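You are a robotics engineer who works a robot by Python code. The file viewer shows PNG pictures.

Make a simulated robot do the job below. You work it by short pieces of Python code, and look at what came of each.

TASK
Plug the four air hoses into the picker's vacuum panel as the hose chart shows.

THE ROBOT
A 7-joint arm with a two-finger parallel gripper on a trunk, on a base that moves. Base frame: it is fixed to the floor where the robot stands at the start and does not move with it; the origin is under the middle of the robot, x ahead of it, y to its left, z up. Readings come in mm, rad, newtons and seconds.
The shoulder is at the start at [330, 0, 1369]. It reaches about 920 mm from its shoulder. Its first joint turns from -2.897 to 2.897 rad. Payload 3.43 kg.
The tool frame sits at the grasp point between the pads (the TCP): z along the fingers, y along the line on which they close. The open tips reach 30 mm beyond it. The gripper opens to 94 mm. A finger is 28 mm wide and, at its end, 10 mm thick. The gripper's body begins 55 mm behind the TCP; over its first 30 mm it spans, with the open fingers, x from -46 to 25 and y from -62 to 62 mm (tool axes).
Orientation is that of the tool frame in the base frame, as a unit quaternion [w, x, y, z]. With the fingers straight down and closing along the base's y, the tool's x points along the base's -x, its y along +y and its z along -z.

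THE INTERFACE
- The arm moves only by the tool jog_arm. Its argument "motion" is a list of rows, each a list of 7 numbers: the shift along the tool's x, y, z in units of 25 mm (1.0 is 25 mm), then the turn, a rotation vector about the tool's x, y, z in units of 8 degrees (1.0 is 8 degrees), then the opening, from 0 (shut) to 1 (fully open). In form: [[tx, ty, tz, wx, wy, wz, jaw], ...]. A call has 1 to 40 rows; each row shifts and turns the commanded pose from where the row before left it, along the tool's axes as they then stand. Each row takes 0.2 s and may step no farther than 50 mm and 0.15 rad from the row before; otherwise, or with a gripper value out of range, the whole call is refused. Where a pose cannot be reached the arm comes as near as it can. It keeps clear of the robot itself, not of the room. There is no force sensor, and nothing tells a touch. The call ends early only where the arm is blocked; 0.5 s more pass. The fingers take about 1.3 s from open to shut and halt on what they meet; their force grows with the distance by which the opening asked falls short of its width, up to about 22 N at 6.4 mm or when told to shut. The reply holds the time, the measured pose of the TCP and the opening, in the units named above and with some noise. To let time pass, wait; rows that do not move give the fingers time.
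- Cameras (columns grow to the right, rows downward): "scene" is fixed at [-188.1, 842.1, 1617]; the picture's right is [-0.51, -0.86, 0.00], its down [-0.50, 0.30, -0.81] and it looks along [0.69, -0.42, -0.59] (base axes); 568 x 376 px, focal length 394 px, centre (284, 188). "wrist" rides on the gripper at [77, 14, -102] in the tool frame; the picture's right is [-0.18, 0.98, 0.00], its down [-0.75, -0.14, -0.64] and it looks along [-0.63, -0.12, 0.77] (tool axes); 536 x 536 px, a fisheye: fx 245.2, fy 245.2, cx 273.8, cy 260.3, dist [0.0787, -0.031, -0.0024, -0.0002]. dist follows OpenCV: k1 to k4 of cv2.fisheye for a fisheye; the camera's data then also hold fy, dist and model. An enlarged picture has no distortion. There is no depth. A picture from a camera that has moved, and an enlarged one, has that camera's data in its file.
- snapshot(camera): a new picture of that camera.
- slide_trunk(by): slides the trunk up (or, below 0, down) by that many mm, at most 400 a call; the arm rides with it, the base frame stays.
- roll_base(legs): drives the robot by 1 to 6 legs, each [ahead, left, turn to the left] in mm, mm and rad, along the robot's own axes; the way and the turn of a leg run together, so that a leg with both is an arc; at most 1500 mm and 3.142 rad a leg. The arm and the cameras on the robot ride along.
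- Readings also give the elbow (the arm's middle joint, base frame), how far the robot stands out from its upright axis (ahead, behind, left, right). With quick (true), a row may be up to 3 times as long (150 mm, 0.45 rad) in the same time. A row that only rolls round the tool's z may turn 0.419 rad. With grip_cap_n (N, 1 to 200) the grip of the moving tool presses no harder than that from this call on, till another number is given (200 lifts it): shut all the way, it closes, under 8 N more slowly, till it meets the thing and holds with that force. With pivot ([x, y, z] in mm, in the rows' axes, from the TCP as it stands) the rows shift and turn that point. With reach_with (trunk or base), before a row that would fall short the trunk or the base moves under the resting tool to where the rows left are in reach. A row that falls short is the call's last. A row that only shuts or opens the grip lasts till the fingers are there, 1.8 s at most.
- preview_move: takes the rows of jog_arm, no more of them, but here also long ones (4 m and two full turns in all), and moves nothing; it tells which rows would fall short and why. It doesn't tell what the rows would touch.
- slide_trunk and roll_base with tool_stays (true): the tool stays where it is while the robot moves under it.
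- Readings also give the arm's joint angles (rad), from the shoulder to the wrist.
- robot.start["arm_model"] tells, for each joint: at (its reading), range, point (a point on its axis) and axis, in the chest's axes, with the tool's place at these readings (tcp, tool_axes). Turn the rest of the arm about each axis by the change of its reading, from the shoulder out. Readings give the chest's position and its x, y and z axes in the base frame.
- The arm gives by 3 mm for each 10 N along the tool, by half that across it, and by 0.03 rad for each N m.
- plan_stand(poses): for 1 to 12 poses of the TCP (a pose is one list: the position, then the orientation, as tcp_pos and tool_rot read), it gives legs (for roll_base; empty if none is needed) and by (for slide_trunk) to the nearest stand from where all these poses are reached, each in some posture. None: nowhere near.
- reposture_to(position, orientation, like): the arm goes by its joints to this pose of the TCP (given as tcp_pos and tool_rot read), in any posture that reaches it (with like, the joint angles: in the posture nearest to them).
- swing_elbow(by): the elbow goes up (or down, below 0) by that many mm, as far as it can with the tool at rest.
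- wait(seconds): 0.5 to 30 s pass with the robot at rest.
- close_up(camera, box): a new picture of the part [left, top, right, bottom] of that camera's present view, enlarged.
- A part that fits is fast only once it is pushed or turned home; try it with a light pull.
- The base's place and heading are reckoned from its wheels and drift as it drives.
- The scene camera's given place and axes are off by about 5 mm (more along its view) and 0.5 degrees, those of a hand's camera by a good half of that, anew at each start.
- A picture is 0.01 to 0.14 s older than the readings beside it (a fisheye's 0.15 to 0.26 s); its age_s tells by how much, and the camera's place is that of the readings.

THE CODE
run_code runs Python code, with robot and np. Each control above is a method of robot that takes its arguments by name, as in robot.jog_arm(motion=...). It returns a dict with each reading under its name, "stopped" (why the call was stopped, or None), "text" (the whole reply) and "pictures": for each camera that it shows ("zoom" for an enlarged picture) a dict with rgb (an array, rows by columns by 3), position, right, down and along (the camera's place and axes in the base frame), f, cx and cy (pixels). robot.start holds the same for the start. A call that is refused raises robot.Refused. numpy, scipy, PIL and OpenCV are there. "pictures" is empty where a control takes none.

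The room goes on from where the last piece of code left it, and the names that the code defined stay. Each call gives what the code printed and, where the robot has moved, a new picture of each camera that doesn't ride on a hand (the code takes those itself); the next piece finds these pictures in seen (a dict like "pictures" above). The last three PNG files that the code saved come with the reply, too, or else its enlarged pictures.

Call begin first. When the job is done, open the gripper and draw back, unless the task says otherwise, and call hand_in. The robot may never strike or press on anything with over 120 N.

Request:
begin()

```text
The code runs in /workdir/runs/start0.
clock: 0.0
tcp_pos: [103.1, 310.4, 1190.9]
tool_rot: [-0.001, 0.0, 1.0, 0.0]
opening: 93.9
joint angles: [-1.222, 1.419, -1.374, 2.005, -1.628, 1.813, 0.065]
elbow: [419.2, 358.2, 1320.4]
trunk travel left (down, up): [-564.0, 46.0]
robot x, y, heading: [3.4, -1.5, -0.002]
stands out: [550.0, 450.0, 444.0, 290.0]
chest position: [330.2, -0.4, 1369.8]
chest axes: [[1.0, 0.0, -0.0001], [0.0, 1.0, -0.0002], [0.0001, 0.0002, 1.0]]
at 0 s; pictures: scene
```

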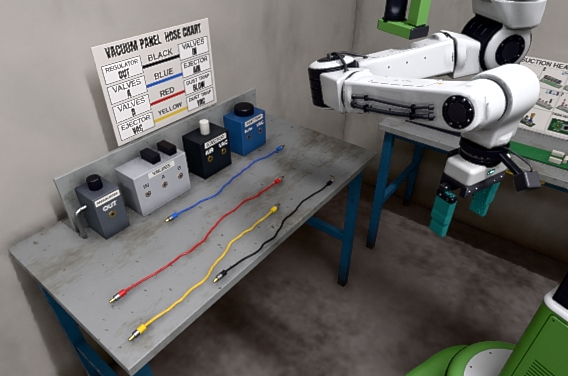

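```python
from PIL import Image
print(robot.start.keys())
print(robot.start['arm_model'])
print({k:v for k,v in robot.start['pictures']['scene'].items() if k!='rgb'})
r=robot.close_up(camera='scene',box=[80,10,230,150]); Image.fromarray(r['pictures']['zoom']['rgb']).save('a.png')
print(r['text'])
r=robot.close_up(camera='scene',box=[50,90,290,250]); Image.fromarray(r['pictures']['zoom']['rgb']).save('b.png')
r=robot.snapshot(camera='wrist'); Image.fromarray(r['pictures']['wrist']['rgb']).save('c.png')
print({k:v for k,v in r['pictures']['wrist'].items() if k!='rgb'})
```

```text
dict_keys(['stopped', 'text', 'clock', 'tcp_pos', 'tool_rot', 'opening', 'joint angles', 'elbow', 'trunk travel left (down, up)', 'robot x, y, heading', 'stands out', 'chest position', 'chest axes', 'pictures', 'arm_model'])
{'at': [-1.22225, 1.41983, -1.37305, 2.00521, -1.62769, 1.81287, 0.06405], 'range': [[-2.86234, 2.86234], [-1.15192, 2.16421], [-2.56563, 2.56563], [0.03491, 2.56563], [-2.86234, 2.86234], [-2.00713, 2.00713], [-3.00197, 3.00197]], 'point': [[-0.1, -0.2, 100.2], [-0.1, -0.2, 0.2], [37.5, 103.2, -16.5], [91.0, 358.1, -48.2], [-14.0, 388.9, -25.1], [-226.6, 310.5, 28.4], [-226.6, 310.6, -41.6]], 'axis': [[0.0001, 0.0002, -1.0], [0.9399, -0.3415, 0.0], [0.3376, 0.9292, -0.1503], [0.2349, 0.0715, 0.9694], [-0.9689, -0.0623, 0.2394], [0.064, -0.998, -0.0007], [0.0003, 0.0007, -1.0]], 'slides': [False, False, False, False, False, False, False], 'tcp': [-226.5, 310.7, -176.6], 'tool_axes': [[-1.0, 0.0001, -0.0003], [0.0001, 1.0, 0.0007], [0.0003, 0.0007, -1.0]]}
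{'position': array([-188.1,  842.1, 1617. ]), 'right': array([-0.5147, -0.8574,  0.    ]), 'down': array([-0.502 ,  0.3014, -0.8107]), 'along': array([ 0.695 , -0.4172, -0.5855]), 'f': 394.0, 'cx': 284.0, 'cy': 188.0, 'age_s': 0.039}
2.69 times; it has an f, cx and cy of its own
{'position': array([  27.4,  326.3, 1294.6]), 'right': array([ 1.852e-01,  9.827e-01, -4.000e-04]), 'down': array([ 0.7538, -0.1418,  0.6417]), 'along': array([ 0.6306, -0.119 , -0.7669]), 'f': 245.2, 'cx': 273.8, 'cy': 260.3, 'fy': 245.2, 'dist': array([ 0.0787, -0.031 , -0.0024, -0.0002]), 'model': 'fisheye', 'age_s': 0.225}
at 0 s; pictures: a.png, b.png, c.png
```

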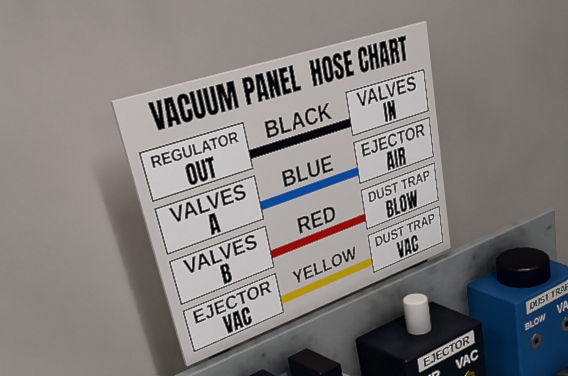

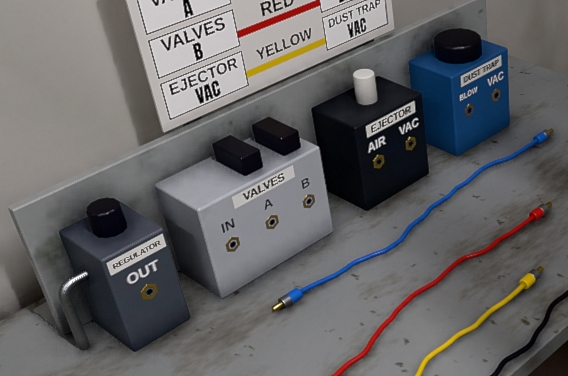

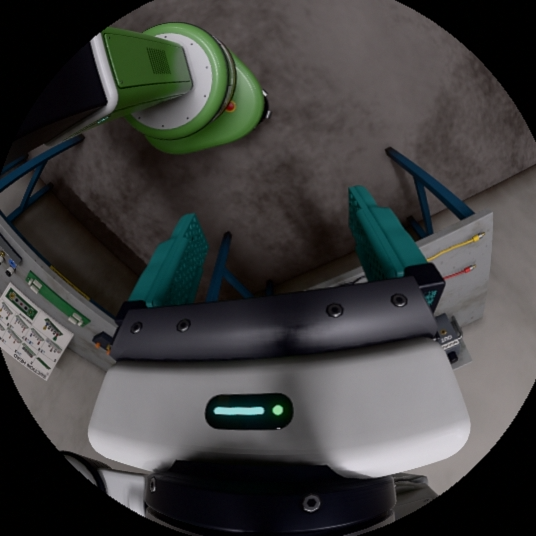

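```python
def zoom(cam,box,name):
    r=robot.close_up(camera=cam,box=box); p=r['pictures']['zoom']; Image.fromarray(p['rgb']).save(name); return p
Z={}
Z['a']=zoom('scene',[95,255,235,350],'a.png')
Z['b']=zoom('scene',[245,135,350,225],'b.png')
Z['c']=zoom('scene',[90,160,200,235],'c.png')
for k in Z: print({a:v for a,v in Z[k].items() if a!='rgb'},Z[k]['rgb'].shape)
```

```text
{'position': array([-188.1,  842.1, 1617. ]), 'right': array([-0.5147, -0.8574,  0.    ]), 'down': array([-0.502 ,  0.3014, -0.8107]), 'along': array([ 0.695 , -0.4172, -0.5855]), 'f': 1559.5, 'cx': 755.0, 'cy': -265.2, 'age_s': 0.039} (376, 568, 3)
{'position': array([-188.1,  842.1, 1617. ]), 'right': array([-0.5147, -0.8574,  0.    ]), 'down': array([-0.502 ,  0.3014, -0.8107]), 'along': array([ 0.695 , -0.4172, -0.5855]), 'f': 1646.2, 'cx': 227.6, 'cy': 221.4, 'age_s': 0.039} (376, 568, 3)
{'position': array([-188.1,  842.1, 1617. ]), 'right': array([-0.5147, -0.8574,  0.    ]), 'down': array([-0.502 ,  0.3014, -0.8107]), 'along': array([ 0.695 , -0.4172, -0.5855]), 'f': 1975.4, 'cx': 980.9, 'cy': 140.4, 'age_s': 0.039} (376, 568, 3)
at 0 s; pictures: a.png, b.png, c.png
```

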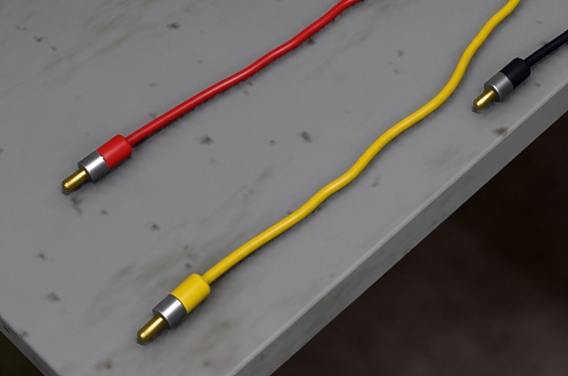

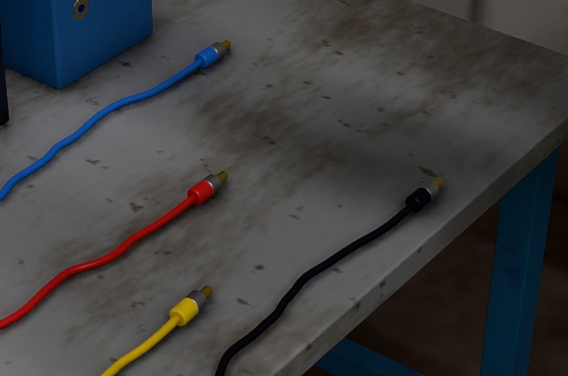

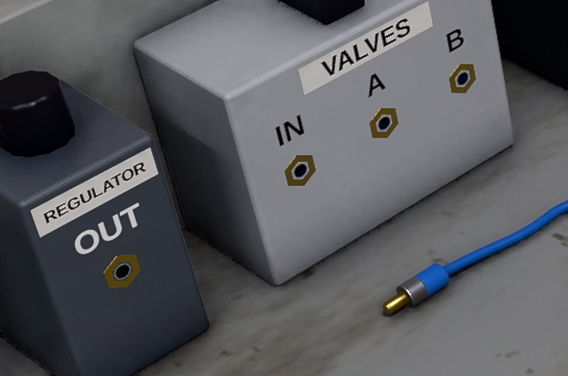

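```python
import cv2, time
from scipy.spatial.transform import Rotation as Rot
np.set_printoptions(precision=2,suppress=True,linewidth=150)
def ray(p,u,v):
    if p.get('model')=='fisheye':
        K=np.array([[p['f'],0,p['cx']],[0,p['fy'],p['cy']],[0,0,1.]])
        x=(u-p['cx'])/p['f']; y=(v-p['cy'])/p['fy']; rd=np.hypot(x,y); k=p['dist']; th=rd
        for i in range(30):
            f=th*(1+k[0]*th**2+k[1]*th**4+k[2]*th**6+k[3]*th**8)-rd
            df=1+3*k[0]*th**2+5*k[1]*th**4+7*k[2]*th**6+9*k[3]*th**8
            th-=f/df
        d=np.array([np.sin(th)*x/max(rd,1e-9),np.sin(th)*y/max(rd,1e-9),np.cos(th)])
    else:
        d=np.array([(u-p['cx'])/p['f'],(v-p['cy'])/p['f'],1.])
    d=d[0]*p['right']+d[1]*p['down']+d[2]*p['along']
    return np.array(p['position'],float),d/np.linalg.norm(d)
def proj(p,X):
    d=np.array(X,float)-p['position']; c=np.array([d@p['right'],d@p['down'],d@p['along']])
    if p.get('model')=='fisheye':
        r=np.hypot(c[0],c[1]); th=np.arctan2(r,c[2]); k=p['dist']
        rd=th*(1+k[0]*th**2+k[1]*th**4+k[2]*th**6+k[3]*th**8)
        return np.array([p['cx']+p['f']*rd*c[0]/r,p['cy']+p['fy']*rd*c[1]/r])
    return np.array([p['cx']+p['f']*c[0]/c[2],p['cy']+p['f']*c[1]/c[2]])
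def onz(p,u,v,z):
    o,d=ray(p,u,v); return o+d*(z-o[2])/d[2]
def tri(rays):
    A=np.zeros((3,3));b=np.zeros(3)
    for o,d in rays:
        M=np.eye(3)-np.outer(d,d);A+=M;b+=M@o
    X=np.linalg.solve(A,b)
    return X,[float(np.linalg.norm(np.cross(X-o,d))) for o,d in rays]
S0=robot.start['pictures']['scene']
print('leg foot',onz(S0,342,286,0))
for z in (700,750,800,850,900):
    print(z,[onz(S0,u,v,z) for u,v in [(131,374),(10,250),(375,153),(356,176)]])
W0=r['pictures']['wrist']
print(tri([ray(S0,131,372),ray(W0,493,212)]))
print(tri([ray(S0,131,339),ray(W0,482,236)]))
print(tri([ray(S0,111,301),ray(W0,474,268)]))
```

```text
leg foot [ 827.46 -120.21    0.  ]
700 [array([434.99, 897.07, 700.  ]), array([1064.38, 1133.36,  700.  ]), array([ 920.4 , -304.42,  700.  ]), array([ 819.53, -111.29,  700.  ])]
750 [array([401.01, 894.07, 750.  ]), array([ 996.08, 1117.48,  750.  ]), array([ 859.96, -241.9 ,  750.  ]), array([764.58, -59.3 , 750.  ])]
800 [array([367.04, 891.07, 800.  ]), array([ 927.79, 1101.6 ,  800.  ]), array([ 799.52, -179.39,  800.  ]), array([709.64,  -7.32, 800.  ])]
850 [array([333.06, 888.07, 850.  ]), array([ 859.5 , 1085.72,  850.  ]), array([ 739.08, -116.87,  850.  ]), array([654.7 ,  44.66, 850.  ])]
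900 [array([299.09, 885.08, 900.  ]), array([ 791.21, 1069.84,  900.  ]), array([678.63, -54.36, 900.  ]), array([599.76,  96.65, 900.  ])]
(array([368.53, 889.67, 805.57]), [0.6436962749904352, 0.6436962749904978])
(array([446.31, 870.22, 809.57]), [1.1899318469404652, 1.1899318469403888])
(array([576.59, 887.05, 812.29]), [0.2159070641396218, 0.21590706413954075])
at 0 s; pictures: none, as the robot has not moved
```

```python
zt=805
a=onz(S0,131,372,zt);b=onz(S0,375,153,zt);c=onz(S0,10,250,zt)
print(a,b,c)
V=(a-b)/np.linalg.norm(a-b);U=np.array([V[1],-V[0],0]);print(U,V,np.degrees(np.arctan2(U[1],U[0])))
def T(X): return np.array([X@U,X@V,X[2]])
print('corners',T(a),T(b),T(c))
for n,p,px in [('redL',Z['a'],[(64,188),(128,143)]),('yelL',Z['a'],[(140,340),(203,281)]),('blkL',Z['a'],[(474,107),(526,65)]),('bluL',Z['c'],[(384,311),(445,272)]),('bluR',Z['b'],[(230,43),(198,62)]),('redR',Z['b'],[(227,174),(191,198)]),('yelR',Z['b'],[(212,288),(173,320)]),('blkR',Z['b'],[(443,180),(409,206)])]:
    q=[T(onz(p,u,v,zt+7)) for u,v in px]; print(n,q,np.linalg.norm(q[0]-q[1]))
print('box base',T(onz(Z['c'],277,286,zt)),T(onz(Z['c'],513,146,zt)),T(onz(Z['c'],209,328,zt)),T(onz(Z['b'],58,89,zt)),T(onz(Z['b'],153,37,zt)))
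uf=T(onz(Z['c'],277,286,zt))[0]
def onu(p,u,v,uu):
    o,d=ray(p,u,v); return o+d*(uu-o@U)/(d@U)
for px in [(122,271),(300,170),(384,123),(461,78),(226,97),(22,201)]:
    print(T(onu(Z['c'],*px,uf)))
for px in [(211,158),(224,151),(249,137),(260,130)]:
    print(T(onu(S0,*px,uf)))
```

```text
[368.14 889.69 805.  ] [ 793.47 -173.14  805.  ] [ 920.96 1100.01  805.  ]
[0.93 0.37 0.  ] [-0.37  0.93  0.  ] 21.810801677502056
corners [672.35 689.22 805.  ] [ 672.35 -455.55  805.  ] [1263.74  679.09  805.  ]
redL [array([863.96, 614.39, 812.  ]), array([862.57, 568.81, 812.  ])] 45.607092420350455
yelL [array([734.68, 649.51, 812.  ]), array([738.33, 603.43, 812.  ])] 46.23374375901253
blkL [array([705.82, 412.22, 812.  ]), array([704.09, 364.75, 812.  ])] 47.49807895669563
bluL [array([998.26, 332.81, 812.  ]), array([997.62, 284.73, 812.  ])] 48.089083176679154
bluR [array([ 991.46, -275.74,  812.  ]), array([ 993.81, -227.72,  812.  ])] 48.07697406406683
redR [array([855.27, -91.63, 812.  ]), array([857.7 , -44.12, 812.  ])] 47.57130610158736
yelR [array([767.69,  43.24, 812.  ]), array([767.26,  93.03, 812.  ])] 49.795435602348896
blkR [array([ 700.83, -197.32,  812.  ]), array([ 703.49, -146.42,  812.  ])] 50.97011037995774
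box base [1079.45  353.78  805.  ] [1074.68  159.64  805.  ] [1079.34  404.4   805.  ] [1075.83 -117.07  805.  ] [1067.29 -248.69  805.  ]
[1079.45  444.52  877.22]
[1079.45  318.66  876.32]
[1079.45  252.98  875.38]
[1079.45  188.37  875.86]
[1079.45  353.54  951.08]
[1079.45  484.7   953.6 ]
[1079.45   46.06  875.41]
[1079.45  -20.13  873.45]
[1079.45 -159.88  871.62]
[1079.45 -227.27  874.45]
at 0 s; pictures: none, as the robot has not moved
```

```python
print('legs other table',onz(W0,80,140,0),onz(S0,372,246,0),onz(S0,414,205,0))
print('legs this table',T(onz(W0,389,151,0)),T(onz(W0,227,234,0)),T(onz(S0,342,286,0)))
print('base outline',[onz(W0,u,v,200) for u,v in [(165,153),(225,143),(265,100),(240,55),(130,125)]])
print('other table edge',[onz(S0,u,v,805) for u,v in [(380,122),(430,138),(560,180)]])
p=zoom('wrist',[100,160,280,340],'a.png');p=zoom('wrist',[310,150,490,330],'b.png')
p=zoom('scene',[410,130,550,250],'c.png')
```

```text
legs other table [ -36.61 -833.43    0.  ] [ 973.06 -452.55    0.  ] [1124.09 -948.5     0.  ]
legs this table [741.14 660.37   0.  ] [ 714.94 -423.9    -0.  ] [ 723.56 -419.05    0.  ]
base outline [array([ 199.95, -217.54,  200.  ]), array([229.57,  70.4 , 200.  ]), array([ 85.03, 278.69, 200.  ]), array([-120.32,  220.  ,  200.  ]), array([  17.72, -337.91,  200.  ])]
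other table edge [array([ 992.23, -379.6 ,  805.  ]), array([ 767.52, -458.74,  805.  ]), array([ 303.69, -619.02,  805.  ])]
at 0 s; pictures: a.png, b.png, c.png
```

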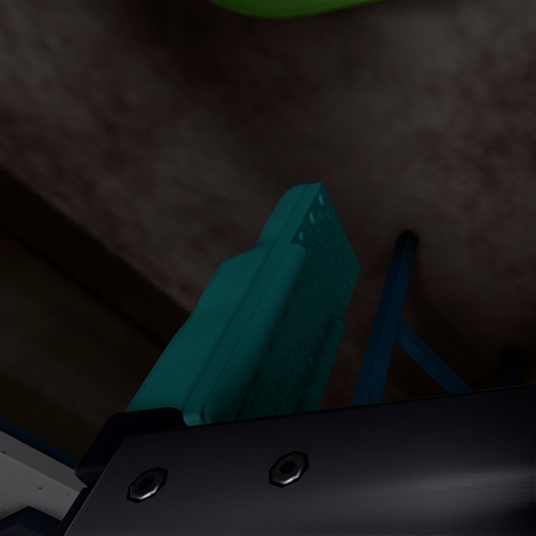

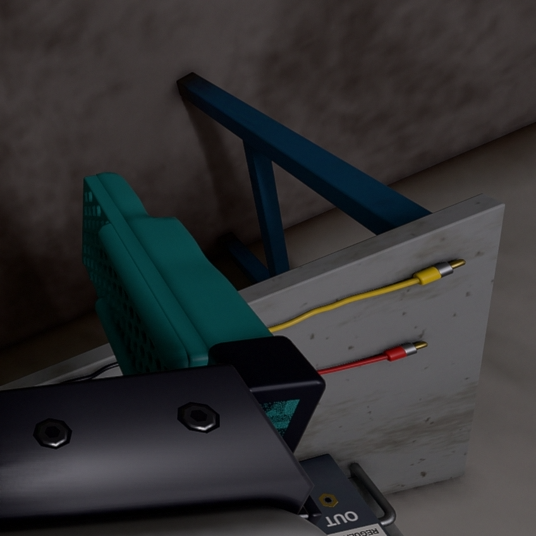

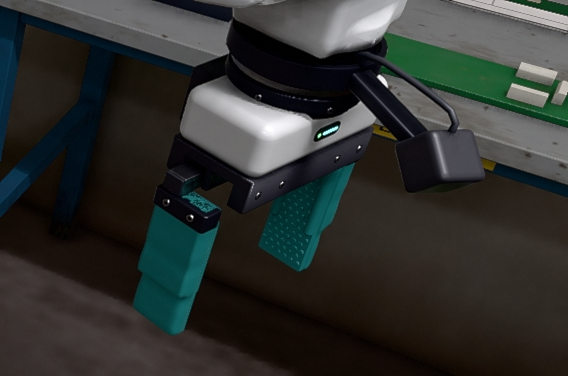

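```python
r=robot.roll_base(legs=[[76,152,0],[0,0,0.383]])
print(r['text'])
AM=robot.start['arm_model']
def fk(q):
    R=np.eye(3);t=np.zeros(3);pts=[]
    for i in range(7):
        a=np.array(AM['axis'][i]);p=np.array(AM['point'][i])
        pts.append(R@p+t)
        Ri=Rot.from_rotvec(a/np.linalg.norm(a)*(q[i]-AM['at'][i])).as_matrix()
        t=R@(p-Ri@p)+t;R=R@Ri
    return R@np.array(AM['tcp'])+t,R@np.array(AM['tool_axes']).T,pts
from scipy.optimize import least_squares
LO=np.array(AM['range'])[:,0];HI=np.array(AM['range'])[:,1]
def ik(P,Rm,q0,w=0.5):
    def f(q):
        p,R,_=fk(q);return np.r_[p-P,200*Rot.from_matrix(R@Rm.T).as_rotvec(),w*(q-q0)]
    s=least_squares(f,np.clip(q0,LO+.01,HI-.01),bounds=(LO,HI));return s.x,np.linalg.norm(s.fun[:6])
print(fk(np.zeros(7)))
```

```text
clock: 2.7
tcp_pos: [56.2, 479.4, 1191.8]
tool_rot: [0.0, -0.189, 0.982, 0.0]
opening: 93.9
joint angles: [-1.222, 1.421, -1.374, 2.005, -1.628, 1.813, 0.065]
elbow: [332.8, 641.9, 1321.3]
trunk travel left (down, up): [-564.0, 46.0]
robot x, y, heading: [75.6, 151.6, 0.379]
stands out: [550.0, 450.0, 444.0, 314.0]
chest position: [382.3, 275.5, 1369.0]
chest axes: [[0.9287, 0.3709, 0.0], [-0.3709, 0.9287, -0.0002], [0.0, 0.0002, 1.0]]
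(array([  -0.02,  -64.51, -904.82]), array([[-1., -0.,  0.],
       [-0.,  1.,  0.],
       [-0.,  0., -1.]]), [array([ -0.1,  -0.2, 100.2]), array([-0.11, -0.18,  0.2 ]), array([  -0.09,   -0.18, -111.08]), array([  37.4 ,   -0.17, -370.77]), array([  -0.12,   -0.07, -476.12]), array([  -0.08,  -64.61, -699.82]), array([  -0.09,  -64.55, -769.82])])
at 3 s; pictures: scene
```

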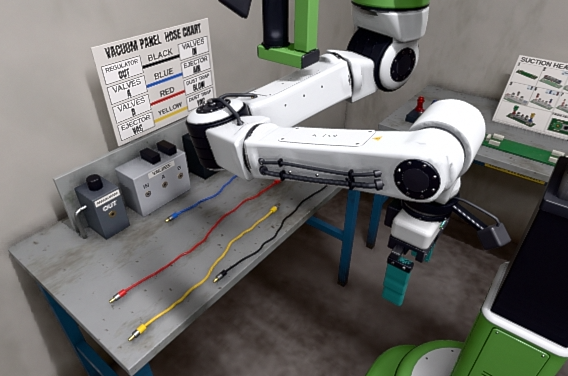

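```python
ZZ=np.array([0,0,1.])
def W(t): return t[0]*U+t[1]*V+t[2]*ZZ
def ori(psi,th):
    psi=np.radians(psi);th=np.radians(th)
    h=np.cos(psi)*U+np.sin(psi)*V
    z=np.sin(th)*h-np.cos(th)*ZZ;x=np.cos(th)*h+np.sin(th)*ZZ
    return np.c_[x,np.cross(z,x),z]
def quat(R):
    q=Rot.from_matrix(R).as_quat();return [float(q[3]),float(q[0]),float(q[1]),float(q[2])]
def q2R(q): return Rot.from_quat([q[1],q[2],q[3],q[0]]).as_matrix()
CH=np.array(r['chest position']);CA=np.array(r['chest axes']).T
print('shoulder',T(CH))
poses={'redL':((863,565,835),90),'yelL':((737,600,835),90),'blkL':((704,360,835),90),'bluL':((997,280,835),90),'bluR':((993,-222,835),-90),'redR':((857,-40,835),-90),'yelR':((767,98,835),-90),'blkR':((703,-140,835),-90),'OUT':((1040,444,896),0),'A':((1040,253,896),0),'AIR':((1040,46,896),0),'TVAC':((1040,-227,896),0)}
rng=np.random.default_rng(0)
for zs in (1369,1250):
  print(zs)
  for n,(p,psi) in poses.items():
    c=CH.copy();c[2]=zs
    P=CA.T@(W(p)-c);Rm=CA.T@ori(psi,45)
    out=[]
    for q0 in ([-1.2,1.2,-1.4,1.5,-1.5,1,0],):
      for s in range(6):
        qq=np.array(q0)+(rng.normal(size=7)*1.0 if s else 0)
        q,e=ik(P,Rm,qq)
        el=T(CA@fk(q)[2][3]+c)
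        if e<1: out.append((q,el))
    print(n,len(out),*[f'\n    {q} {el}' for q,el in out[:3]])
```

```text
shoulder [ 457.29  113.74 1369.  ]
1369
redL 5 
    [-0.01  0.72 -1.4   0.87 -1.6   0.61 -1.11] [ 705.88  153.14 1094.26] 
    [-0.17  0.52 -0.76  0.89 -2.03  0.85 -1.18] [ 656.33  174.29 1059.9 ] 
    [-0.39  1.37 -2.57  0.93 -2.36 -0.29  1.04] [ 779.42  268.72 1263.8 ]
yelL 5 
    [-0.06  0.95 -1.92  1.19 -1.93  0.3  -0.21] [ 748.12  167.29 1142.31] 
    [-0.28  0.23 -0.91  1.51  0.51 -0.93  2.66] [ 551.29  171.14 1013.05] 
    [-0.18  1.13 -2.12  1.2  -2.02  0.15  0.18] [ 773.07  204.84 1193.42]
blkL 6 
    [ 0.62  1.1  -2.36  1.73 -2.18  0.2  -0.13] [ 731.91  -49.84 1177.27] 
    [ 0.82  0.97 -2.57  1.95  0.21 -0.36 -2.74] [ 668.7   -84.44 1134.53] 
    [-0.64 -0.28  0.3   1.75 -2.29  1.26 -1.39] [ 409.14   64.24 1002.75]
bluL 6 
    [ 0.43  0.74 -1.23  0.67 -1.47  1.06 -1.72] [ 706.74   36.83 1103.03] 
    [ 0.14  1.34 -2.57  0.83 -2.82 -0.7   1.08] [ 810.81   85.85 1254.32] 
    [ 0.46  0.79 -1.42  0.68 -1.3   1.   -1.73] [ 713.66   28.34 1112.35]
bluR 3 
    [ 0.18  0.7   0.34  0.44 -1.13 -1.03 -1.46] [ 717.74   52.97 1109.48] 
    [-2.38 -0.98  1.19  0.81  0.52 -1.28 -0.93] [ 697.74  -68.88 1150.35] 
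    [-0.02  1.14  1.96  0.86  0.73  0.52  1.34] [ 789.58   84.25 1202.85]
redR 0
yelR 4 
    [-2.39 -0.87  1.13  1.64 -2.65  2.01  2.71] [ 679.29  -48.66 1117.41] 
    [ 0.37  1.27 -2.57  1.92  1.08 -1.59  0.35] [ 787.09    8.7  1230.69] 
    [-1.47  0.94  2.25  1.53 -1.81 -0.84 -1.46] [ 515.41  394.56 1131.16]
blkR 3 
    [-1.68 -1.08  0.86  1.85 -2.86  1.7   2.4 ] [ 519.21 -197.97 1173.89] 
    [ 0.94 -0.33 -0.23  2.03  2.46  1.2   0.92] [ 414.38  186.38 1006.03] 
    [ 1.46  1.08 -2.28  1.84 -2.86  1.7   2.4 ] [ 519.2  -197.94 1173.92]
OUT 6 
    [-0.05  1.07 -1.61  1.03 -2.81  1.08  1.47] [ 780.33  167.28 1191.14] 
    [-0.04  1.03 -1.54  1.04 -2.86  1.09  1.42] [ 774.81  163.64 1180.47] 
    [-0.04  1.03 -1.54  1.04 -2.86  1.09  1.42] [ 774.82  163.65 1180.48]
A 4 
    [ 0.53  1.06 -1.78  1.45 -2.86  1.03  1.36] [ 751.34  -16.15 1180.35] 
    [ 0.53  1.06 -1.78  1.45 -2.86  1.03  1.36] [ 751.32  -16.15 1180.33] 
    [ 0.53  1.06 -1.78  1.45 -2.86  1.03  1.36] [ 751.34  -16.15 1180.35]
AIR 4 
    [ 1.11  0.83 -1.6   1.49 -2.72  0.8   0.6 ] [ 611.34 -113.91 1117.2 ] 
    [ 0.68  0.24 -0.48  1.52 -2.86  0.96 -0.24] [ 560.6    52.17 1016.28] 
    [ 1.07  0.96 -1.72  1.49 -2.71  0.76  0.79] [ 633.88 -131.64 1150.87]
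TVAC 6 
    [ 1.23  0.89 -1.41  0.84 -1.72  0.53 -0.66] [ 589.92 -149.24 1140.44] 
    [-2.69 -0.56 -2.57  0.97 -2.73  1.04 -1.16] [ 649.16   -2.25 1071.27] 
    [ 1.2   1.16 -2.07  0.89 -0.9   0.21 -0.83] [ 609.56 -184.13 1204.36]
1250
redL 6 
    [ 0.13  0.98 -1.61  1.24 -1.68  0.66 -0.64] [ 766.06  110.47 1041.39] 
    [-1.42  1.15  2.    1.54  2.76  1.49 -2.07] [ 539.62  436.95 1083.96] 
    [-0.27  1.66 -2.45  1.34 -2.56 -0.12  1.26] [ 809.07  236.81 1253.32]
yelL 2 
    [ 0.04  1.05 -1.76  1.54 -2.13  0.61  0.04] [ 776.75  135.98 1059.45] 
    [ 0.1   0.79 -1.52  1.55 -2.21  0.82 -0.21] [724.58 123.92 990.57]
blkL 6 
    [ 0.7   1.26 -2.2   2.07 -2.2   0.43  0.03] [ 742.23  -85.26 1115.18] 
    [ 0.63  1.35 -2.57  2.21 -0.14 -0.39 -2.07] [ 756.57  -77.68 1137.02] 
    [-2.31 -1.15  0.69  2.31  0.33 -0.57 -2.71] [ 695.78 -111.56 1072.88]
bluL 5 
    [ 0.63  0.86 -1.36  1.1  -1.52  1.14 -1.36] [ 709.77  -24.33 1013.13] 
    [ 0.62  1.21 -2.    1.15 -0.81  0.75 -1.53] [ 755.72  -56.05 1104.86] 
    [-0.22  0.51  0.44  1.19 -2.56  1.76 -1.64] [665.73 143.37 942.57]
bluR 0
redR 0
yelR 1 
    [-1.81  0.69  1.99  2.25  1.82  1.45  1.01] [437.47 339.35 954.15]
blkR 2 
    [ 1.59  1.18 -2.09  2.16 -2.78  1.93  2.24] [ 484.21 -222.79 1091.61] 
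    [-0.23  1.64  2.43  2.27  0.15 -0.49  1.57] [ 825.32  172.65 1247.29]
OUT 4 
    [ 0.06  1.2  -1.53  1.31 -2.71  1.31  1.39] [ 805.42  131.24 1118.15] 
    [-0.33  1.77 -2.57  1.2  -1.97  0.77  1.96] [ 800.31  252.82 1293.72] 
    [-0.8   0.54  0.39  1.51  2.65  1.27  0.35] [621.43 262.29 950.34]
A 6 
    [ 0.62  1.01 -1.49  1.7  -2.8   1.3   1.07] [ 735.17  -40.98 1055.63] 
    [-2.54 -1.15  1.52  1.69 -2.72  1.25  1.22] [ 757.5   -46.52 1097.78] 
    [ 0.27  1.76 -2.57  1.85  0.37 -0.91 -0.75] [ 819.26   33.63 1289.45]
AIR 5 
    [ 1.12  1.   -1.53  1.72 -2.58  1.03  0.66] [ 626.75 -151.97 1050.82] 
    [ 0.69  1.8  -2.33  1.73 -2.63  0.62  1.87] [ 758.23  -98.38 1309.21] 
    [ 0.7   0.34 -0.51  1.78 -2.86  1.29 -0.12] [586.37  28.37 910.98]
TVAC 4 
    [ 1.34  1.13 -1.54  1.16 -1.81  0.65 -0.26] [ 569.56 -205.27 1092.95] 
    [ 1.33  0.99 -1.32  1.17 -1.97  0.79 -0.32] [ 567.4  -184.67 1055.45] 
    [ 1.34  1.15 -1.57  1.16 -1.78  0.63 -0.25] [ 570.33 -207.53 1098.18]
at 3 s; pictures: none, as the robot has not moved
```

```python
AX=[np.array(a)/np.linalg.norm(a) for a in AM['axis']];PT=[np.array(a) for a in AM['point']];AT=np.array(AM['at']);TA=np.array(AM['tool_axes']).T;TC=np.array(AM['tcp'])
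def rod(a,t):
    K=np.array([[0,-a[2],a[1]],[a[2],0,-a[0]],[-a[1],a[0],0]]);return np.eye(3)+np.sin(t)*K+(1-np.cos(t))*K@K
def fkj(q):
    R=np.eye(3);t=np.zeros(3);pts=[];ax=[]
    for i in range(7):
        pts.append(R@PT[i]+t);ax.append(R@AX[i])
        Ri=rod(AX[i],q[i]-AT[i]);t=R@(PT[i]-Ri@PT[i])+t;R=R@Ri
    p=R@TC+t;pts=np.array(pts);ax=np.array(ax)
    J=np.r_[np.cross(ax,p-pts).T,200*ax.T]
    return p,R@TA,pts,J
MID=(LO+HI)/2;HALF=(HI-LO)/2
def ik2(P,Rm,q,it=40,ns=0.05):
    q=q.copy()
    for i in range(it):
        p,R,pts,J=fkj(q)
        e=np.r_[P-p,200*Rot.from_matrix(Rm@R.T).as_rotvec()]
        Ji=J.T@np.linalg.inv(J@J.T+100*np.eye(6))
        dq=Ji@e
        if i<it-6:
            x=(q-MID)/HALF; g=-x**7*ns*8
            n=np.linalg.svd(J)[2][-1]; dq=dq+n*np.clip(n@g,-.1,.1)
        m=np.abs(dq).max()
        if m>.3:dq*=.3/m
        q=np.clip(q+dq,LO,HI)
    p,R,pts,J=fkj(q)
    e=np.linalg.norm(np.r_[P-p,200*Rot.from_matrix(Rm@R.T).as_rotvec()])
    return q,e,pts
TM=np.c_[U,V,ZZ]
def oriT(psi,th): return TM.T@ori(psi,th)
def margin(q): return np.min(np.minimum(q-LO,HI-q))
def pathcheck(sh,path,q):
    qs=[];el=[]
    for i,(p,psi,th) in enumerate(path):
        q,e,pts=ik2(np.array(p)-sh,oriT(psi,th),q,it=40 if i==0 else 14)
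        if e>2: return None
        qs.append(q);el.append(pts[3]+sh)
    return np.array(qs),np.array(el)
def mkpath(p0,psi0,vport,th=38,n=6):
    p0=np.array(p0,float);p1=np.array([1030,vport,895.])
    return [(p1,0,th)]+[((p1-[50,0,0])*(1-s)+(p0+[0,0,70])*s,psi0*s,th) for s in np.linspace(0,1,n)]+[(p0,psi0,th)]
seeds={'Rn':[.6,1.1,-1.8,1.4,-2.6,1,1.3],'Rf':[.6,1.1,-1.8,1.4,.5,-1,-1.8],'Ln':[-.6,1.1,1.8,1.4,2.6,1,-1.3],'Lf':[-.6,1.1,1.8,1.4,-.5,-1,1.8]}
t0=time.time()
for name,(p0,psi,vp) in {'bluL':((997,280,833),90,253),'bluR':((993,-170,833),-90,46)}.items():
    res=[]
    for sn,s in seeds.items():
        for su in (457,530):
            for dv in (-300,-150,0,150,300):
                sh=np.array([su,vp+dv,1330.])
                o=pathcheck(sh,mkpath(p0,psi,vp),np.array(s))
                if o is None: continue
                qs,el=o
                res.append((min(margin(q) for q in qs),sn,su,dv,np.abs(np.diff(qs,axis=0)).max(),el[:,2].min(),qs[0],qs[-1]))
    res.sort(key=lambda x:-x[0]);print(name)
    for x in res[:14]: print('  %.2f %s %d %d step %.2f el %.0f'%x[:6],x[6],x[7])
print(time.time()-t0)
```

```text
bluL
  0.44 Rn 457 150 step 0.74 el 1126 [ 1.15  1.17 -1.8   1.45 -2.33  0.72  0.6 ] [ 0.81  0.98 -1.55  0.51 -1.23  1.31 -2.05]
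  0.42 Rn 457 -300 step 0.90 el 1115 [-0.01  1.38 -1.99  1.16 -2.35  1.    1.61] [ 0.11  0.95 -1.54  0.67 -1.28  0.82 -1.35]
  0.35 Rn 530 150 step 0.65 el 1106 [ 1.39  1.07 -1.81  1.71 -2.46  0.84  0.58] [ 1.14  0.93 -1.67  0.96 -1.38  1.27 -1.86]
  0.32 Rn 530 -300 step 0.85 el 1111 [ 0.01  1.4  -2.04  1.43 -2.43  1.15  1.82] [ 0.31  0.96 -1.76  1.07 -1.44  0.69 -1.04]
  0.30 Lf 457 -150 step 0.33 el 1145 [-1.05  1.36  2.01  1.44 -0.85 -0.58  2.28] [-0.7   1.06  1.63  0.99 -0.55 -1.54  1.08]
  0.29 Rn 457 -150 step 0.80 el 1108 [ 0.4   1.37 -2.    1.47 -2.49  0.98  1.54] [ 0.51  0.93 -1.64  0.89 -1.33  0.93 -1.45]
  0.26 Lf 457 150 step 0.29 el 1135 [-0.53  1.11  1.71  1.5  -0.49 -1.13  1.9 ] [ 0.07  1.13  1.7   0.54 -0.93 -1.58  0.79]
  0.25 Lf 457 0 step 0.28 el 1130 [-0.86  1.2   1.84  1.58 -0.59 -0.92  2.06] [-0.37  1.12  1.75  0.91 -0.79 -1.59  0.83]
  0.23 Rn 457 0 step 0.84 el 1109 [ 0.83  1.26 -1.9   1.57 -2.53  0.89  1.16] [ 0.77  0.94 -1.62  0.86 -1.31  1.1  -1.69]
  0.20 Lf 530 -150 step 0.33 el 1118 [-1.23  1.34  2.03  1.72 -0.67 -0.68  2.17] [-0.9   1.07  1.8   1.33 -0.56 -1.64  0.93]
  0.19 Lf 530 300 step 0.43 el 1140 [-0.17  1.07  1.65  1.49 -0.41 -1.36  1.67] [ 0.5   1.12  1.68  0.23 -1.1  -1.6   0.72]
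  0.19 Rn 530 300 step 0.67 el 1134 [ 1.48  1.16 -1.84  1.37 -1.95  0.59  0.01] [ 0.92  1.03 -1.6   0.22 -1.17  1.5  -2.39]
  0.17 Lf 530 150 step 0.36 el 1111 [-0.63  1.06  1.78  1.77 -0.38 -1.29  1.81] [-0.08  1.19  1.96  0.98 -1.11 -1.63  0.48]
  0.17 Rn 530 -150 step 0.91 el 1101 [ 0.44  1.38 -2.05  1.74 -2.6   1.14  1.73] [ 0.73  0.93 -1.82  1.24 -1.46  0.83 -1.24]
bluR
  0.46 Rf 457 150 step 0.27 el 1066 [ 1.21  1.06 -1.97  1.7   0.43 -0.82 -2.18] [ 0.84  0.84 -1.38  0.86  0.2  -1.35 -1.31]
  0.43 Ln 457 -300 step 0.39 el 1105 [-1.32  1.01  1.74  1.47  2.37  0.74 -0.38] [-0.92  1.01  1.6   1.16  1.4   1.19  1.48]
  0.38 Ln 530 -300 step 0.31 el 1070 [-1.58  0.88  1.77  1.71  2.46  0.87 -0.29] [-1.2   0.94  1.73  1.51  1.54  1.19  1.34]
  0.37 Rf 530 300 step 0.31 el 1100 [ 1.47  1.26 -2.15  1.7   0.6  -0.52 -2.31] [ 1.04  0.91 -1.46  0.72  0.3  -1.1  -1.49]
  0.36 Rn 457 -300 step 0.24 el 1182 [-0.01  1.38 -1.99  1.16 -2.35  1.    1.61] [ 0.05  1.19 -1.93  0.69 -2.04  1.53  2.42]
  0.36 Rn 530 300 step 0.41 el 1148 [ 1.48  1.16 -1.84  1.37 -1.95  0.59  0.01] [ 0.97  1.19 -1.9   0.41 -2.19  0.88  1.48]
  0.34 Rf 530 150 step 0.21 el 1036 [ 1.43  1.01 -2.08  1.91  0.32 -0.9  -2.18] [ 1.13  0.65 -1.38  1.22 -0.01 -1.49 -1.4 ]
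  0.29 Rn 457 -150 step 0.22 el 1190 [ 0.4   1.37 -2.    1.47 -2.49  0.98  1.54] [ 0.42  1.22 -1.98  0.94 -2.17  1.48  2.35]
  0.29 Rn 530 -300 step 0.19 el 1181 [ 0.01  1.4  -2.04  1.43 -2.43  1.15  1.82] [ 0.2   1.2  -1.97  1.09 -2.08  1.64  2.66]
  0.28 Rn 457 150 step 0.40 el 1161 [ 1.15  1.17 -1.8   1.45 -2.33  0.72  0.6 ] [ 0.78  1.22 -1.96  0.61 -2.22  1.11  1.81]
  0.23 Rn 457 0 step 0.31 el 1195 [ 0.83  1.26 -1.9   1.57 -2.53  0.89  1.16] [ 0.67  1.24 -2.    0.93 -2.24  1.34  2.15]
  0.21 Rn 530 -150 step 0.21 el 1187 [ 0.44  1.38 -2.05  1.74 -2.6   1.14  1.73] [ 0.58  1.22 -2.03  1.29 -2.24  1.59  2.54]
  0.20 Rf 457 0 step 0.21 el 1025 [ 0.98  0.88 -1.88  1.75  0.24 -1.09 -2.04] [ 0.66  0.63 -1.14  1.09 -0.06 -1.62 -1.24]
  0.15 Rn 530 150 step 0.45 el 1115 [ 1.39  1.07 -1.81  1.71 -2.46  0.84  0.58] [ 1.03  1.27 -2.04  1.06 -2.34  1.22  2.01]
10.76968264579773
at 3 s; pictures: none, as the robot has not moved
```

```python
ST={'r':r}
def upd(r):
    ST['r']=r
    return r
def cur():
    r=ST['r'];return np.array(r['tcp_pos'],float),q2R(r['tool_rot'])
def angs(R):
    x=TM.T@R[:,0];y=TM.T@R[:,1];z=TM.T@R[:,2]
    psi=np.degrees(np.arctan2(y[0],-y[1]));roll=np.degrees(np.arcsin(y[2]));th=np.degrees(np.arctan2(x[2],-z[2]))
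    return np.array([psi,th,roll])
def show(r=None):
    r=r or ST['r']
    print('t',r['clock'],'tcp',T(np.array(r['tcp_pos'])),'ang',angs(q2R(r['tool_rot'])),'open',r['opening'],'q',np.array(r['joint angles']),'elb',T(np.array(r['elbow'])),'stop',r['stopped'])
def shoulder(): return T(np.array(ST['r']['chest position']))
def chest_ik(Pt,R,q0):
    r=ST['r'];CA=np.array(r['chest axes']).T;c=np.array(r['chest position'])
    q,e,pts=ik2(CA.T@(W(Pt)-c),CA.T@R,np.array(q0,float));return q,e,T(CA@pts[3]+c)
upd(robot.slide_trunk(by=-30));show()
tgt=np.array([900,250,1060.]);Rt=ori(0,38)
q,e,el=chest_ik(tgt,Rt,[.6,1.3,-1.8,1.6,-2.5,1,1.3]);print(q,e,el)
q0=np.array(ST['r']['joint angles']);c=shoulder()
for s in np.linspace(0,1,9):
    p,R,pts,J=fkj(q0+(q-q0)*s);print(p+c,pts[3]+c,pts[5]+c)
```

```text
t 3.8 tcp [ 231.06  425.3  1163.7 ] ang [179.98   0.     0.  ] open 93.9 q [-1.22  1.42 -1.37  2.   -1.63  1.81  0.07] elb [ 549.1   474.23 1294.7 ] stop None
[ 0.57  1.61 -1.84  2.14 -2.36  1.38  1.73] 2.411610904015942e-13 [ 788.81  -57.69 1346.29]
[ 230.21  423.18 1164.33] [ 547.76  470.45 1292.72] [ 230.12  423.19 1369.33]
[ 303.7   478.03 1146.14] [ 625.21  442.21 1299.41] [ 299.39  459.68 1350.27]
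[ 391.74  515.07 1129.39] [ 694.64  397.24 1306.09] [ 376.08  481.16 1330.96]
[ 489.46  530.15 1114.19] [ 752.46  337.72 1312.76] [ 456.85  485.63 1311.62]
[ 590.76  520.66 1100.56] [ 795.63  266.57 1319.44] [ 537.67  471.91 1292.48]
[ 688.92  485.82 1088.47] [ 821.83  187.37 1326.12] [ 614.14  439.86 1273.72]
[ 777.16  426.84 1077.79] [ 829.62  104.13 1332.82] [ 681.71  390.53 1255.55]
[ 849.21  346.8  1068.39] [ 818.51   21.11 1339.54] [ 736.12  326.19 1238.12]
[ 899.88  250.44 1060.06] [ 788.98  -57.4  1346.29] [ 773.67  250.28 1221.6 ]
at 4 s; pictures: scene
```

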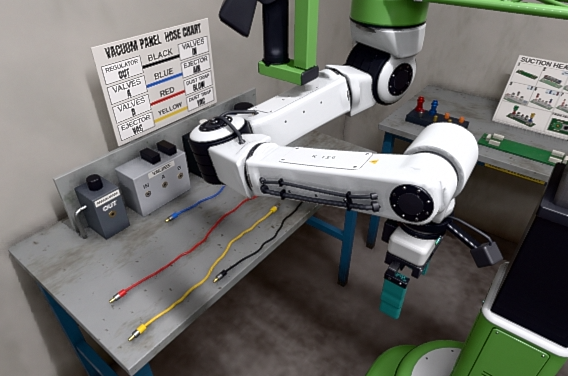

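```python
tgt=np.array([920,250,1020.])
q,e,el=chest_ik(tgt,Rt,[.6,1.3,-1.8,1.6,-2.5,1,1.3]);print(q,e,el)
upd(robot.reposture_to(position=W(tgt).tolist(),orientation=quat(Rt),like=q.tolist()));show()
def snap(name=None,cam='wrist'):
    r=robot.snapshot(camera=cam);p=r['pictures'][cam]
    if name: Image.fromarray(p['rgb']).save(name)
    ST['snap']=r
    return p
p=snap('a.png');print(ST['snap'].keys(),ST['snap']['text'])
```

```text
[ 0.55  1.55 -1.91  2.04 -2.44  1.31  1.71] 1.571066559720859e-13 [ 791.06  -51.96 1321.33]
t 8.3 tcp [ 920.59  251.35 1019.5 ] ang [ 0.21 38.09 -0.21] open 93.9 q [ 0.55  1.55 -1.93  2.04 -2.45  1.29  1.73] elb [ 789.14  -49.65 1324.9 ] stop None
dict_keys(['stopped', 'text', 'taken', 'pictures']) taken
at 8 s; pictures: scene, a.png
```

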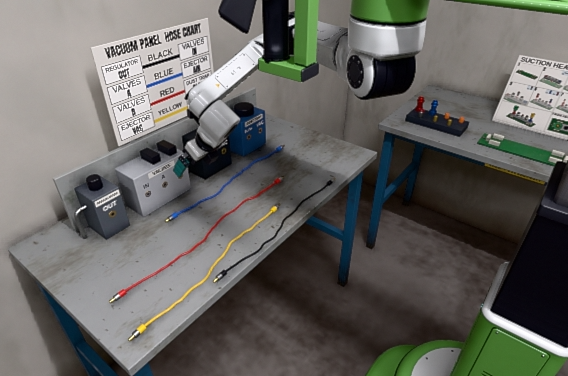

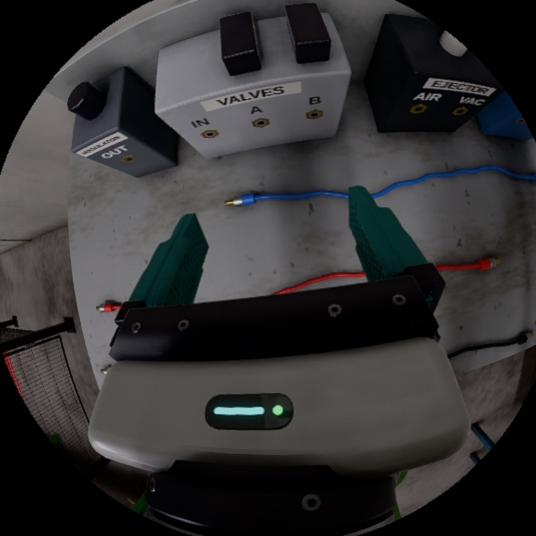

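```python
from scipy.spatial.transform import Slerp
def rows_between(P0,R0,P1,R1,jaw,step=25,astep=0.1):
    ang=np.linalg.norm(Rot.from_matrix(R0.T@R1).as_rotvec())
    n=int(max(1,np.ceil(np.linalg.norm(P1-P0)/step),np.ceil(ang/astep)))
    w=Rot.from_matrix(R0.T@R1).as_rotvec()/n;rows=[];R=R0
    for i in range(n):
        rows.append(list(R.T@(P1-P0)/n/25)+list(np.degrees(w)/8)+[jaw]);R=R@Rot.from_rotvec(w).as_matrix()
    return [[float(x) for x in r] for r in rows]
ST['jaw']=1.0
def plan(wps,jaw=None,step=25,astep=0.1):
    P,R=cur();rows=[];jaw=ST['jaw'] if jaw is None else jaw
    for Pt,R1 in wps:
        P1=W(Pt);rows+=rows_between(P,R,P1,R1,jaw,step,astep);P,R=P1,R1
    return rows
def go(wps,jaw=None,step=25,astep=0.1,pr=True,**kw):
    if jaw is not None: ST['jaw']=jaw
    rows=plan(wps,None,step,astep)
    for i in range(0,len(rows),40):
        r=upd(robot.jog_arm(motion=rows[i:i+40],**kw))
        if r['stopped']: print('STOPPED',r['stopped']);break
    if pr: show()
    return r
def look(Xt,half=45,name=None,p=None):
    p=p or snap()
    c=proj(p,W(Xt));box=[c[0]-half,c[1]-half,c[0]+half,c[1]+half]
    box=[int(round(b)) for b in box]
    r=robot.close_up(camera='wrist',box=box);z=r['pictures']['zoom']
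    if name: Image.fromarray(z['rgb']).save(name)
    return z
p=snap()
for i in range(4):
    z=look((1078,253,876),70,'a.png',p);print(z['position'],z['along']*1000,z['right']*1000,z['f'],z['cx'],z['cy'],proj(z,W((1078,253,876))))
z=look((1078,253,876),22,'b.png',p);print(z['f'],z['cx'],z['cy'])
z=look((998,310,812),30,'c.png',p);print(z['f'],z['cx'],z['cy'])
for i in range(4):
    upd(robot.wait(seconds=0.5));show()
```

```text
[ 765.7  559.6 1149.3] [ -67.   102.7 -992.4] [ 230.9 -966.1 -115.7] 646.6 296.4 719.6 [274.73 321.01]
[ 765.7  559.6 1149.3] [ -67.   102.7 -992.4] [ 230.9 -966.1 -115.7] 646.6 296.4 719.6 [274.73 321.01]
[ 765.7  559.6 1149.3] [ -67.   102.7 -992.4] [ 230.9 -966.1 -115.7] 646.6 296.4 719.6 [274.73 321.01]
[ 765.7  559.6 1149.3] [ -67.   102.7 -992.4] [ 230.9 -966.1 -115.7] 646.6 296.4 719.6 [274.73 321.01]
1999.5 340.1 1514.8
1999.5 549.0 754.3
t 8.8 tcp [ 920.53  251.48 1019.7 ] ang [ 0.32 38.08 -0.17] open 93.9 q [ 0.55  1.55 -1.93  2.04 -2.45  1.29  1.73] elb [ 791.09  -50.43 1327.6 ] stop None
t 9.3 tcp [ 920.57  251.58 1019.7 ] ang [ 0.32 38.08 -0.17] open 93.9 q [ 0.55  1.55 -1.93  2.04 -2.45  1.29  1.73] elb [ 791.09  -50.43 1327.6 ] stop None
t 9.8 tcp [ 920.57  251.58 1019.7 ] ang [ 0.32 38.08 -0.17] open 93.9 q [ 0.55  1.55 -1.93  2.04 -2.45  1.29  1.73] elb [ 791.09  -50.43 1327.6 ] stop None
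t 10.3 tcp [ 920.57  251.58 1019.7 ] ang [ 0.32 38.08 -0.17] open 93.9 q [ 0.55  1.55 -1.93  2.04 -2.45  1.29  1.73] elb [ 791.09  -50.43 1327.6 ] stop None
at 10 s; pictures: scene, a.png, b.png, c.png
```

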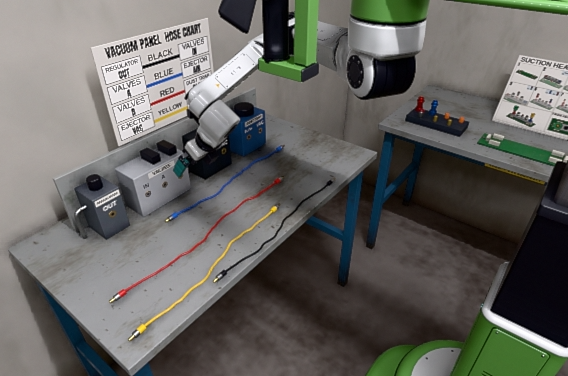

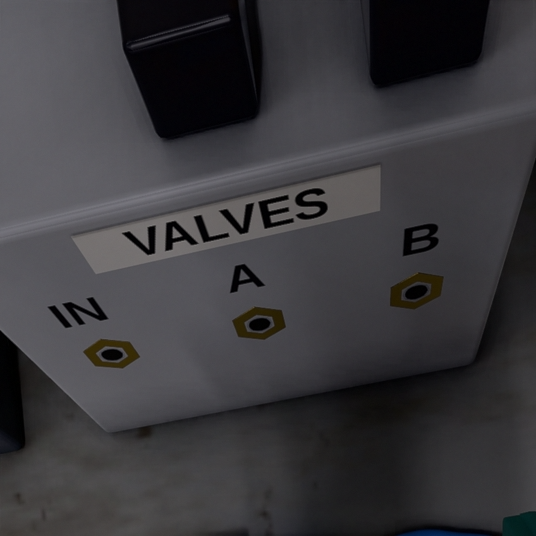

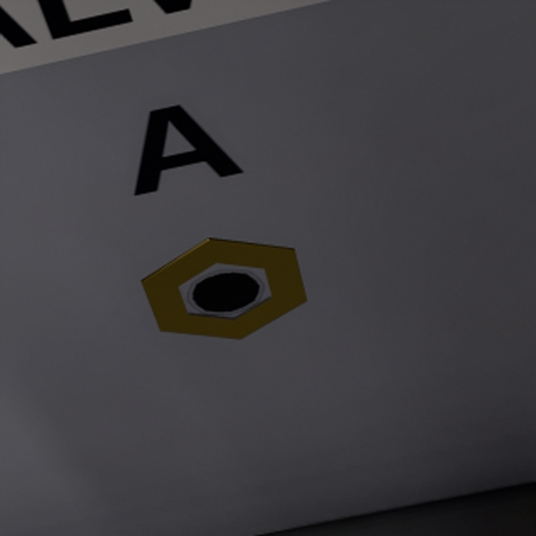

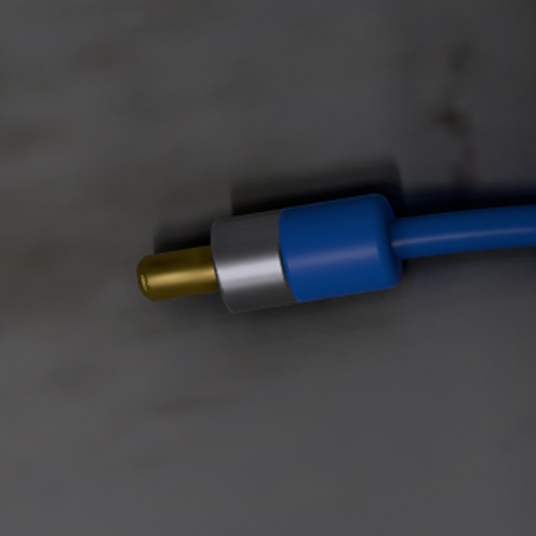

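```python
from scipy import ndimage as ndi
def projN(p,X):
    d=X-p['position'];c=np.stack([d@p['right'],d@p['down'],d@p['along']],-1)
    return np.stack([p['cx']+p['f']*c[...,0]/c[...,2],p['cy']+p['f']*c[...,1]/c[...,2]],-1)
def rect(p,C,a,b,half=(25,25),res=0.1):
    xs=np.arange(-half[0],half[0]+1e-6,res);ys=np.arange(-half[1],half[1]+1e-6,res)
    X=C+xs[None,:,None]*a+ys[:,None,None]*b
    uv=projN(p,X).astype(np.float32)
    return cv2.remap(p['rgb'],uv[...,0]-PO,uv[...,1]-PO,cv2.INTER_LINEAR),X
PO=0.5
def find_port(z,Xt,half=28):
    im,X=rect(z,W(Xt),-V,-ZZ,(half,half))
    f=cv2.GaussianBlur(im,(0,0),1.5).astype(float)
    y=(f[...,0]+f[...,1])/2-f[...,2]
    y=np.where(f[...,0]>f[...,1]*0.95,y,0)
    lv=np.percentile(y,96)
    m=y>max(6,lv*0.5)
    m=ndi.binary_opening(m,iterations=3)
    lab,n=ndi.label(m)
    if n==0: return None
    k=1+np.argmax(ndi.sum(m,lab,range(1,n+1)));m=lab==k
    mf=ndi.binary_fill_holes(m);hole=mf&~m
    if hole.sum()<5000: return None
    c=X[mf].mean(0);ch=X[hole].mean(0)
    g=f.sum(2);core=ndi.binary_erosion(hole,iterations=4)
    thr=(np.percentile(g[core],20)+np.percentile(g[core],85))/2
    d=ndi.binary_opening(core&(g<thr),iterations=4);cd=X[d].mean(0) if d.any() else ch
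    return dict(hex=projN(z,c),hole=projN(z,ch),disc=projN(z,cd),area=mf.sum()*.01,darea=d.sum()*.01,im=im,Xhex=T(c),Xdisc=T(cd))
def camd(z): return {k:v for k,v in z.items() if k!='rgb'}
PORT={'OUT':[1078,444,876],'IN':[1078,324,876],'A':[1078,259,876],'B':[1078,194,876],'AIR':[1078,52,876],'EV':[1078,-14,876],'BLOW':[1078,-154,876],'TV':[1078,-221,876]}
OBS=[]
def observe(names,pr=True):
    p=snap();P,R=cur();ims=[]
    for n in names:
        dist=np.linalg.norm(W(PORT[n])-p['position'])
        z=look(PORT[n],max(22,int(245*30/dist)),None,p);d=find_port(z,PORT[n])
        if d is None: print(n,'none');continue
        ims.append(d.pop('im'));OBS.append(dict(n=n,cam=camd(z),P=P,R=R,view=ST['r']['clock'],**d))
        if pr: print(n,d['Xhex'],d['Xdisc'],round(d['area']),round(2*np.sqrt(d['darea']/np.pi),2))
    return ims
ims=observe(['IN','A','B','OUT','AIR']);Image.fromarray(np.hstack(ims)).save('a.png')
```

```text
IN [1078.    324.48  876.58] [1078.    324.59  876.14] 368 8.91
A [1078.    259.95  875.11] [1078.    259.96  874.67] 374 9.02
B [1078.    194.57  873.59] [1078.    194.51  873.14] 382 9.1
OUT [1078.    446.31  879.32] [1078.    446.56  878.9 ] 357 8.43
AIR [1078.     54.95  870.35] [1078.     54.8   870.11] 405 9.48
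at 10 s; pictures: none, as the robot has not moved
```

```python
views=[((960,260,930),0,38),((940,330,940),-25,45),((930,330,950),0,58),((930,190,940),25,45),((960,170,960),10,28),((900,200,920),-15,55),((880,260,900),0,40),((970,300,930),20,40)]
for Pt,psi,th in views:
    rows=plan([(np.array(Pt,float),ori(psi,th))])
    pv=robot.preview_move(motion=rows)
    print(pv['text'][:200])
    r=go([(np.array(Pt,float),ori(psi,th))])
    if r['stopped']: break
    upd(robot.wait(seconds=0.5))
    ims=observe(['IN','A','B'],pr=True)
p=snap('a.png')
```

```text
every row is in reach
t 12.1 tcp [959.08 258.46 928.4 ] ang [-0.34 38.02 -0.04] open 93.9 q [ 0.48  1.39 -2.01  1.77 -2.58  1.17  1.68] elb [ 791.88  -22.64 1265.7 ] stop None
IN [1078.    325.9   875.66] [1078.    326.03  875.28] 369 8.95
A [1078.   261.2  874.5] [1078.    261.19  874.1 ] 376 9.07
B [1078.    195.42  873.27] [1078.    195.36  872.84] 386 9.16
every row is in reach
t 14.1 tcp [938.22 329.6  941.5 ] ang [-25.09  45.29   0.12] open 93.9 q [ 0.16  1.31 -1.89  1.62 -2.57  1.64  2.07] elb [ 812.73   90.3  1232.2 ] stop None
IN [1078.    324.08  877.84] [1078.    324.07  877.53] 363 8.9
A [1078.    259.44  876.83] [1078.    259.35  876.5 ] 372 9.0
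B [1078.    194.16  876.04] [1078.    193.96  875.7 ] 377 9.05
every row is in reach
t 15.9 tcp [930.02 329.55 950.6 ] ang [-0.31 58.05  0.2 ] open 93.9 q [ 0.16  1.46 -2.15  1.88 -2.85  1.51  2.13] elb [ 824.63   85.32 1276.1 ] stop None
IN [1078.    324.76  879.08] [1078.    324.73  878.82] 361 8.92
A [1078.    260.37  878.14] [1078.    260.32  877.86] 367 8.95
B [1078.    195.45  877.28] [1078.    195.29  877.  ] 372 8.99
would fall short: row 4, 5, 6 (row 4: joint 3, 5 at its end (1 is at the shoulder); short by 25.0 mm and 0.087 rad; another posture of the arm reaches the last pose; with reach_with the robot looks fo
t 17.7 tcp [932.46 261.36 945.  ] ang [12.32 51.04  0.86] open 93.9 q [ 0.07  1.78 -2.56  2.   -2.86  1.12  2.47] elb [ 827.48  112.08 1382.2 ] stop None
IN [1078.    324.98  877.96] [1078.    325.06  877.68] 360 8.84
A [1078.    261.06  877.  ] [1078.    261.07  876.67] 364 8.9
B [1078.    196.28  875.86] [1078.    196.21  875.55] 373 9.02
every row is in reach
t 19.6 tcp [960.41 168.64 959.3 ] ang [ 9.89 28.15  0.05] open 93.9 q [ 0.3   1.93 -2.56  1.8  -2.28  0.48  1.86] elb [ 807.05   25.25 1443.1 ] stop None
IN [1078.    322.99  877.48] [1078.    323.34  876.92] 357 8.7
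A [1078.    259.97  875.82] [1078.    260.18  875.27] 363 8.81
B [1078.    195.73  873.97] [1078.    195.8   873.39] 374 8.97
every row is in reach
t 22.0 tcp [899.56 203.11 920.8 ] ang [-14.98  54.55  -0.48] open 93.9 q [ 0.36  1.45 -2.28  2.   -2.83  1.59  2.32] elb [ 810.4    13.14 1270.3 ] stop None
IN [1078.    324.31  875.52] [1078.    324.41  875.3 ] 367 8.95
A [1078.    259.94  874.96] [1078.    259.95  874.72] 370 8.98
B [1078.    195.02  874.24] [1078.    195.01  874.03] 376 9.06
every row is in reach
t 23.6 tcp [880.59 258.53 900.2 ] ang [-0.01 40.24  0.13] open 93.9 q [ 0.31  1.5  -2.26  1.97 -2.68  1.26  2.13] elb [ 818.29   25.06 1287.1 ] stop None
IN [1078.    324.06  875.57] [1078.    324.11  875.35] 363 8.92
A [1078.    259.7   874.98] [1078.    259.68  874.75] 368 8.98
Traceback (most recent call last):
  File "code13", line 10, in <module>
    ims=observe(['IN','A','B'],pr=True)
  File "code12", line 37, in observe
    z=look(PORT[n],max(22,int(245*30/dist)),None,p);d=find_port(z,PORT[n])
  File "code11", line 28, in look
    r=robot.close_up(camera='wrist',box=box);z=r['pictures']['zoom']
Refused: -9 is not a number from 0 to 536
at 24 s; pictures: scene, 077_zoom.png, 082_zoom.png, 083_zoom.png
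```

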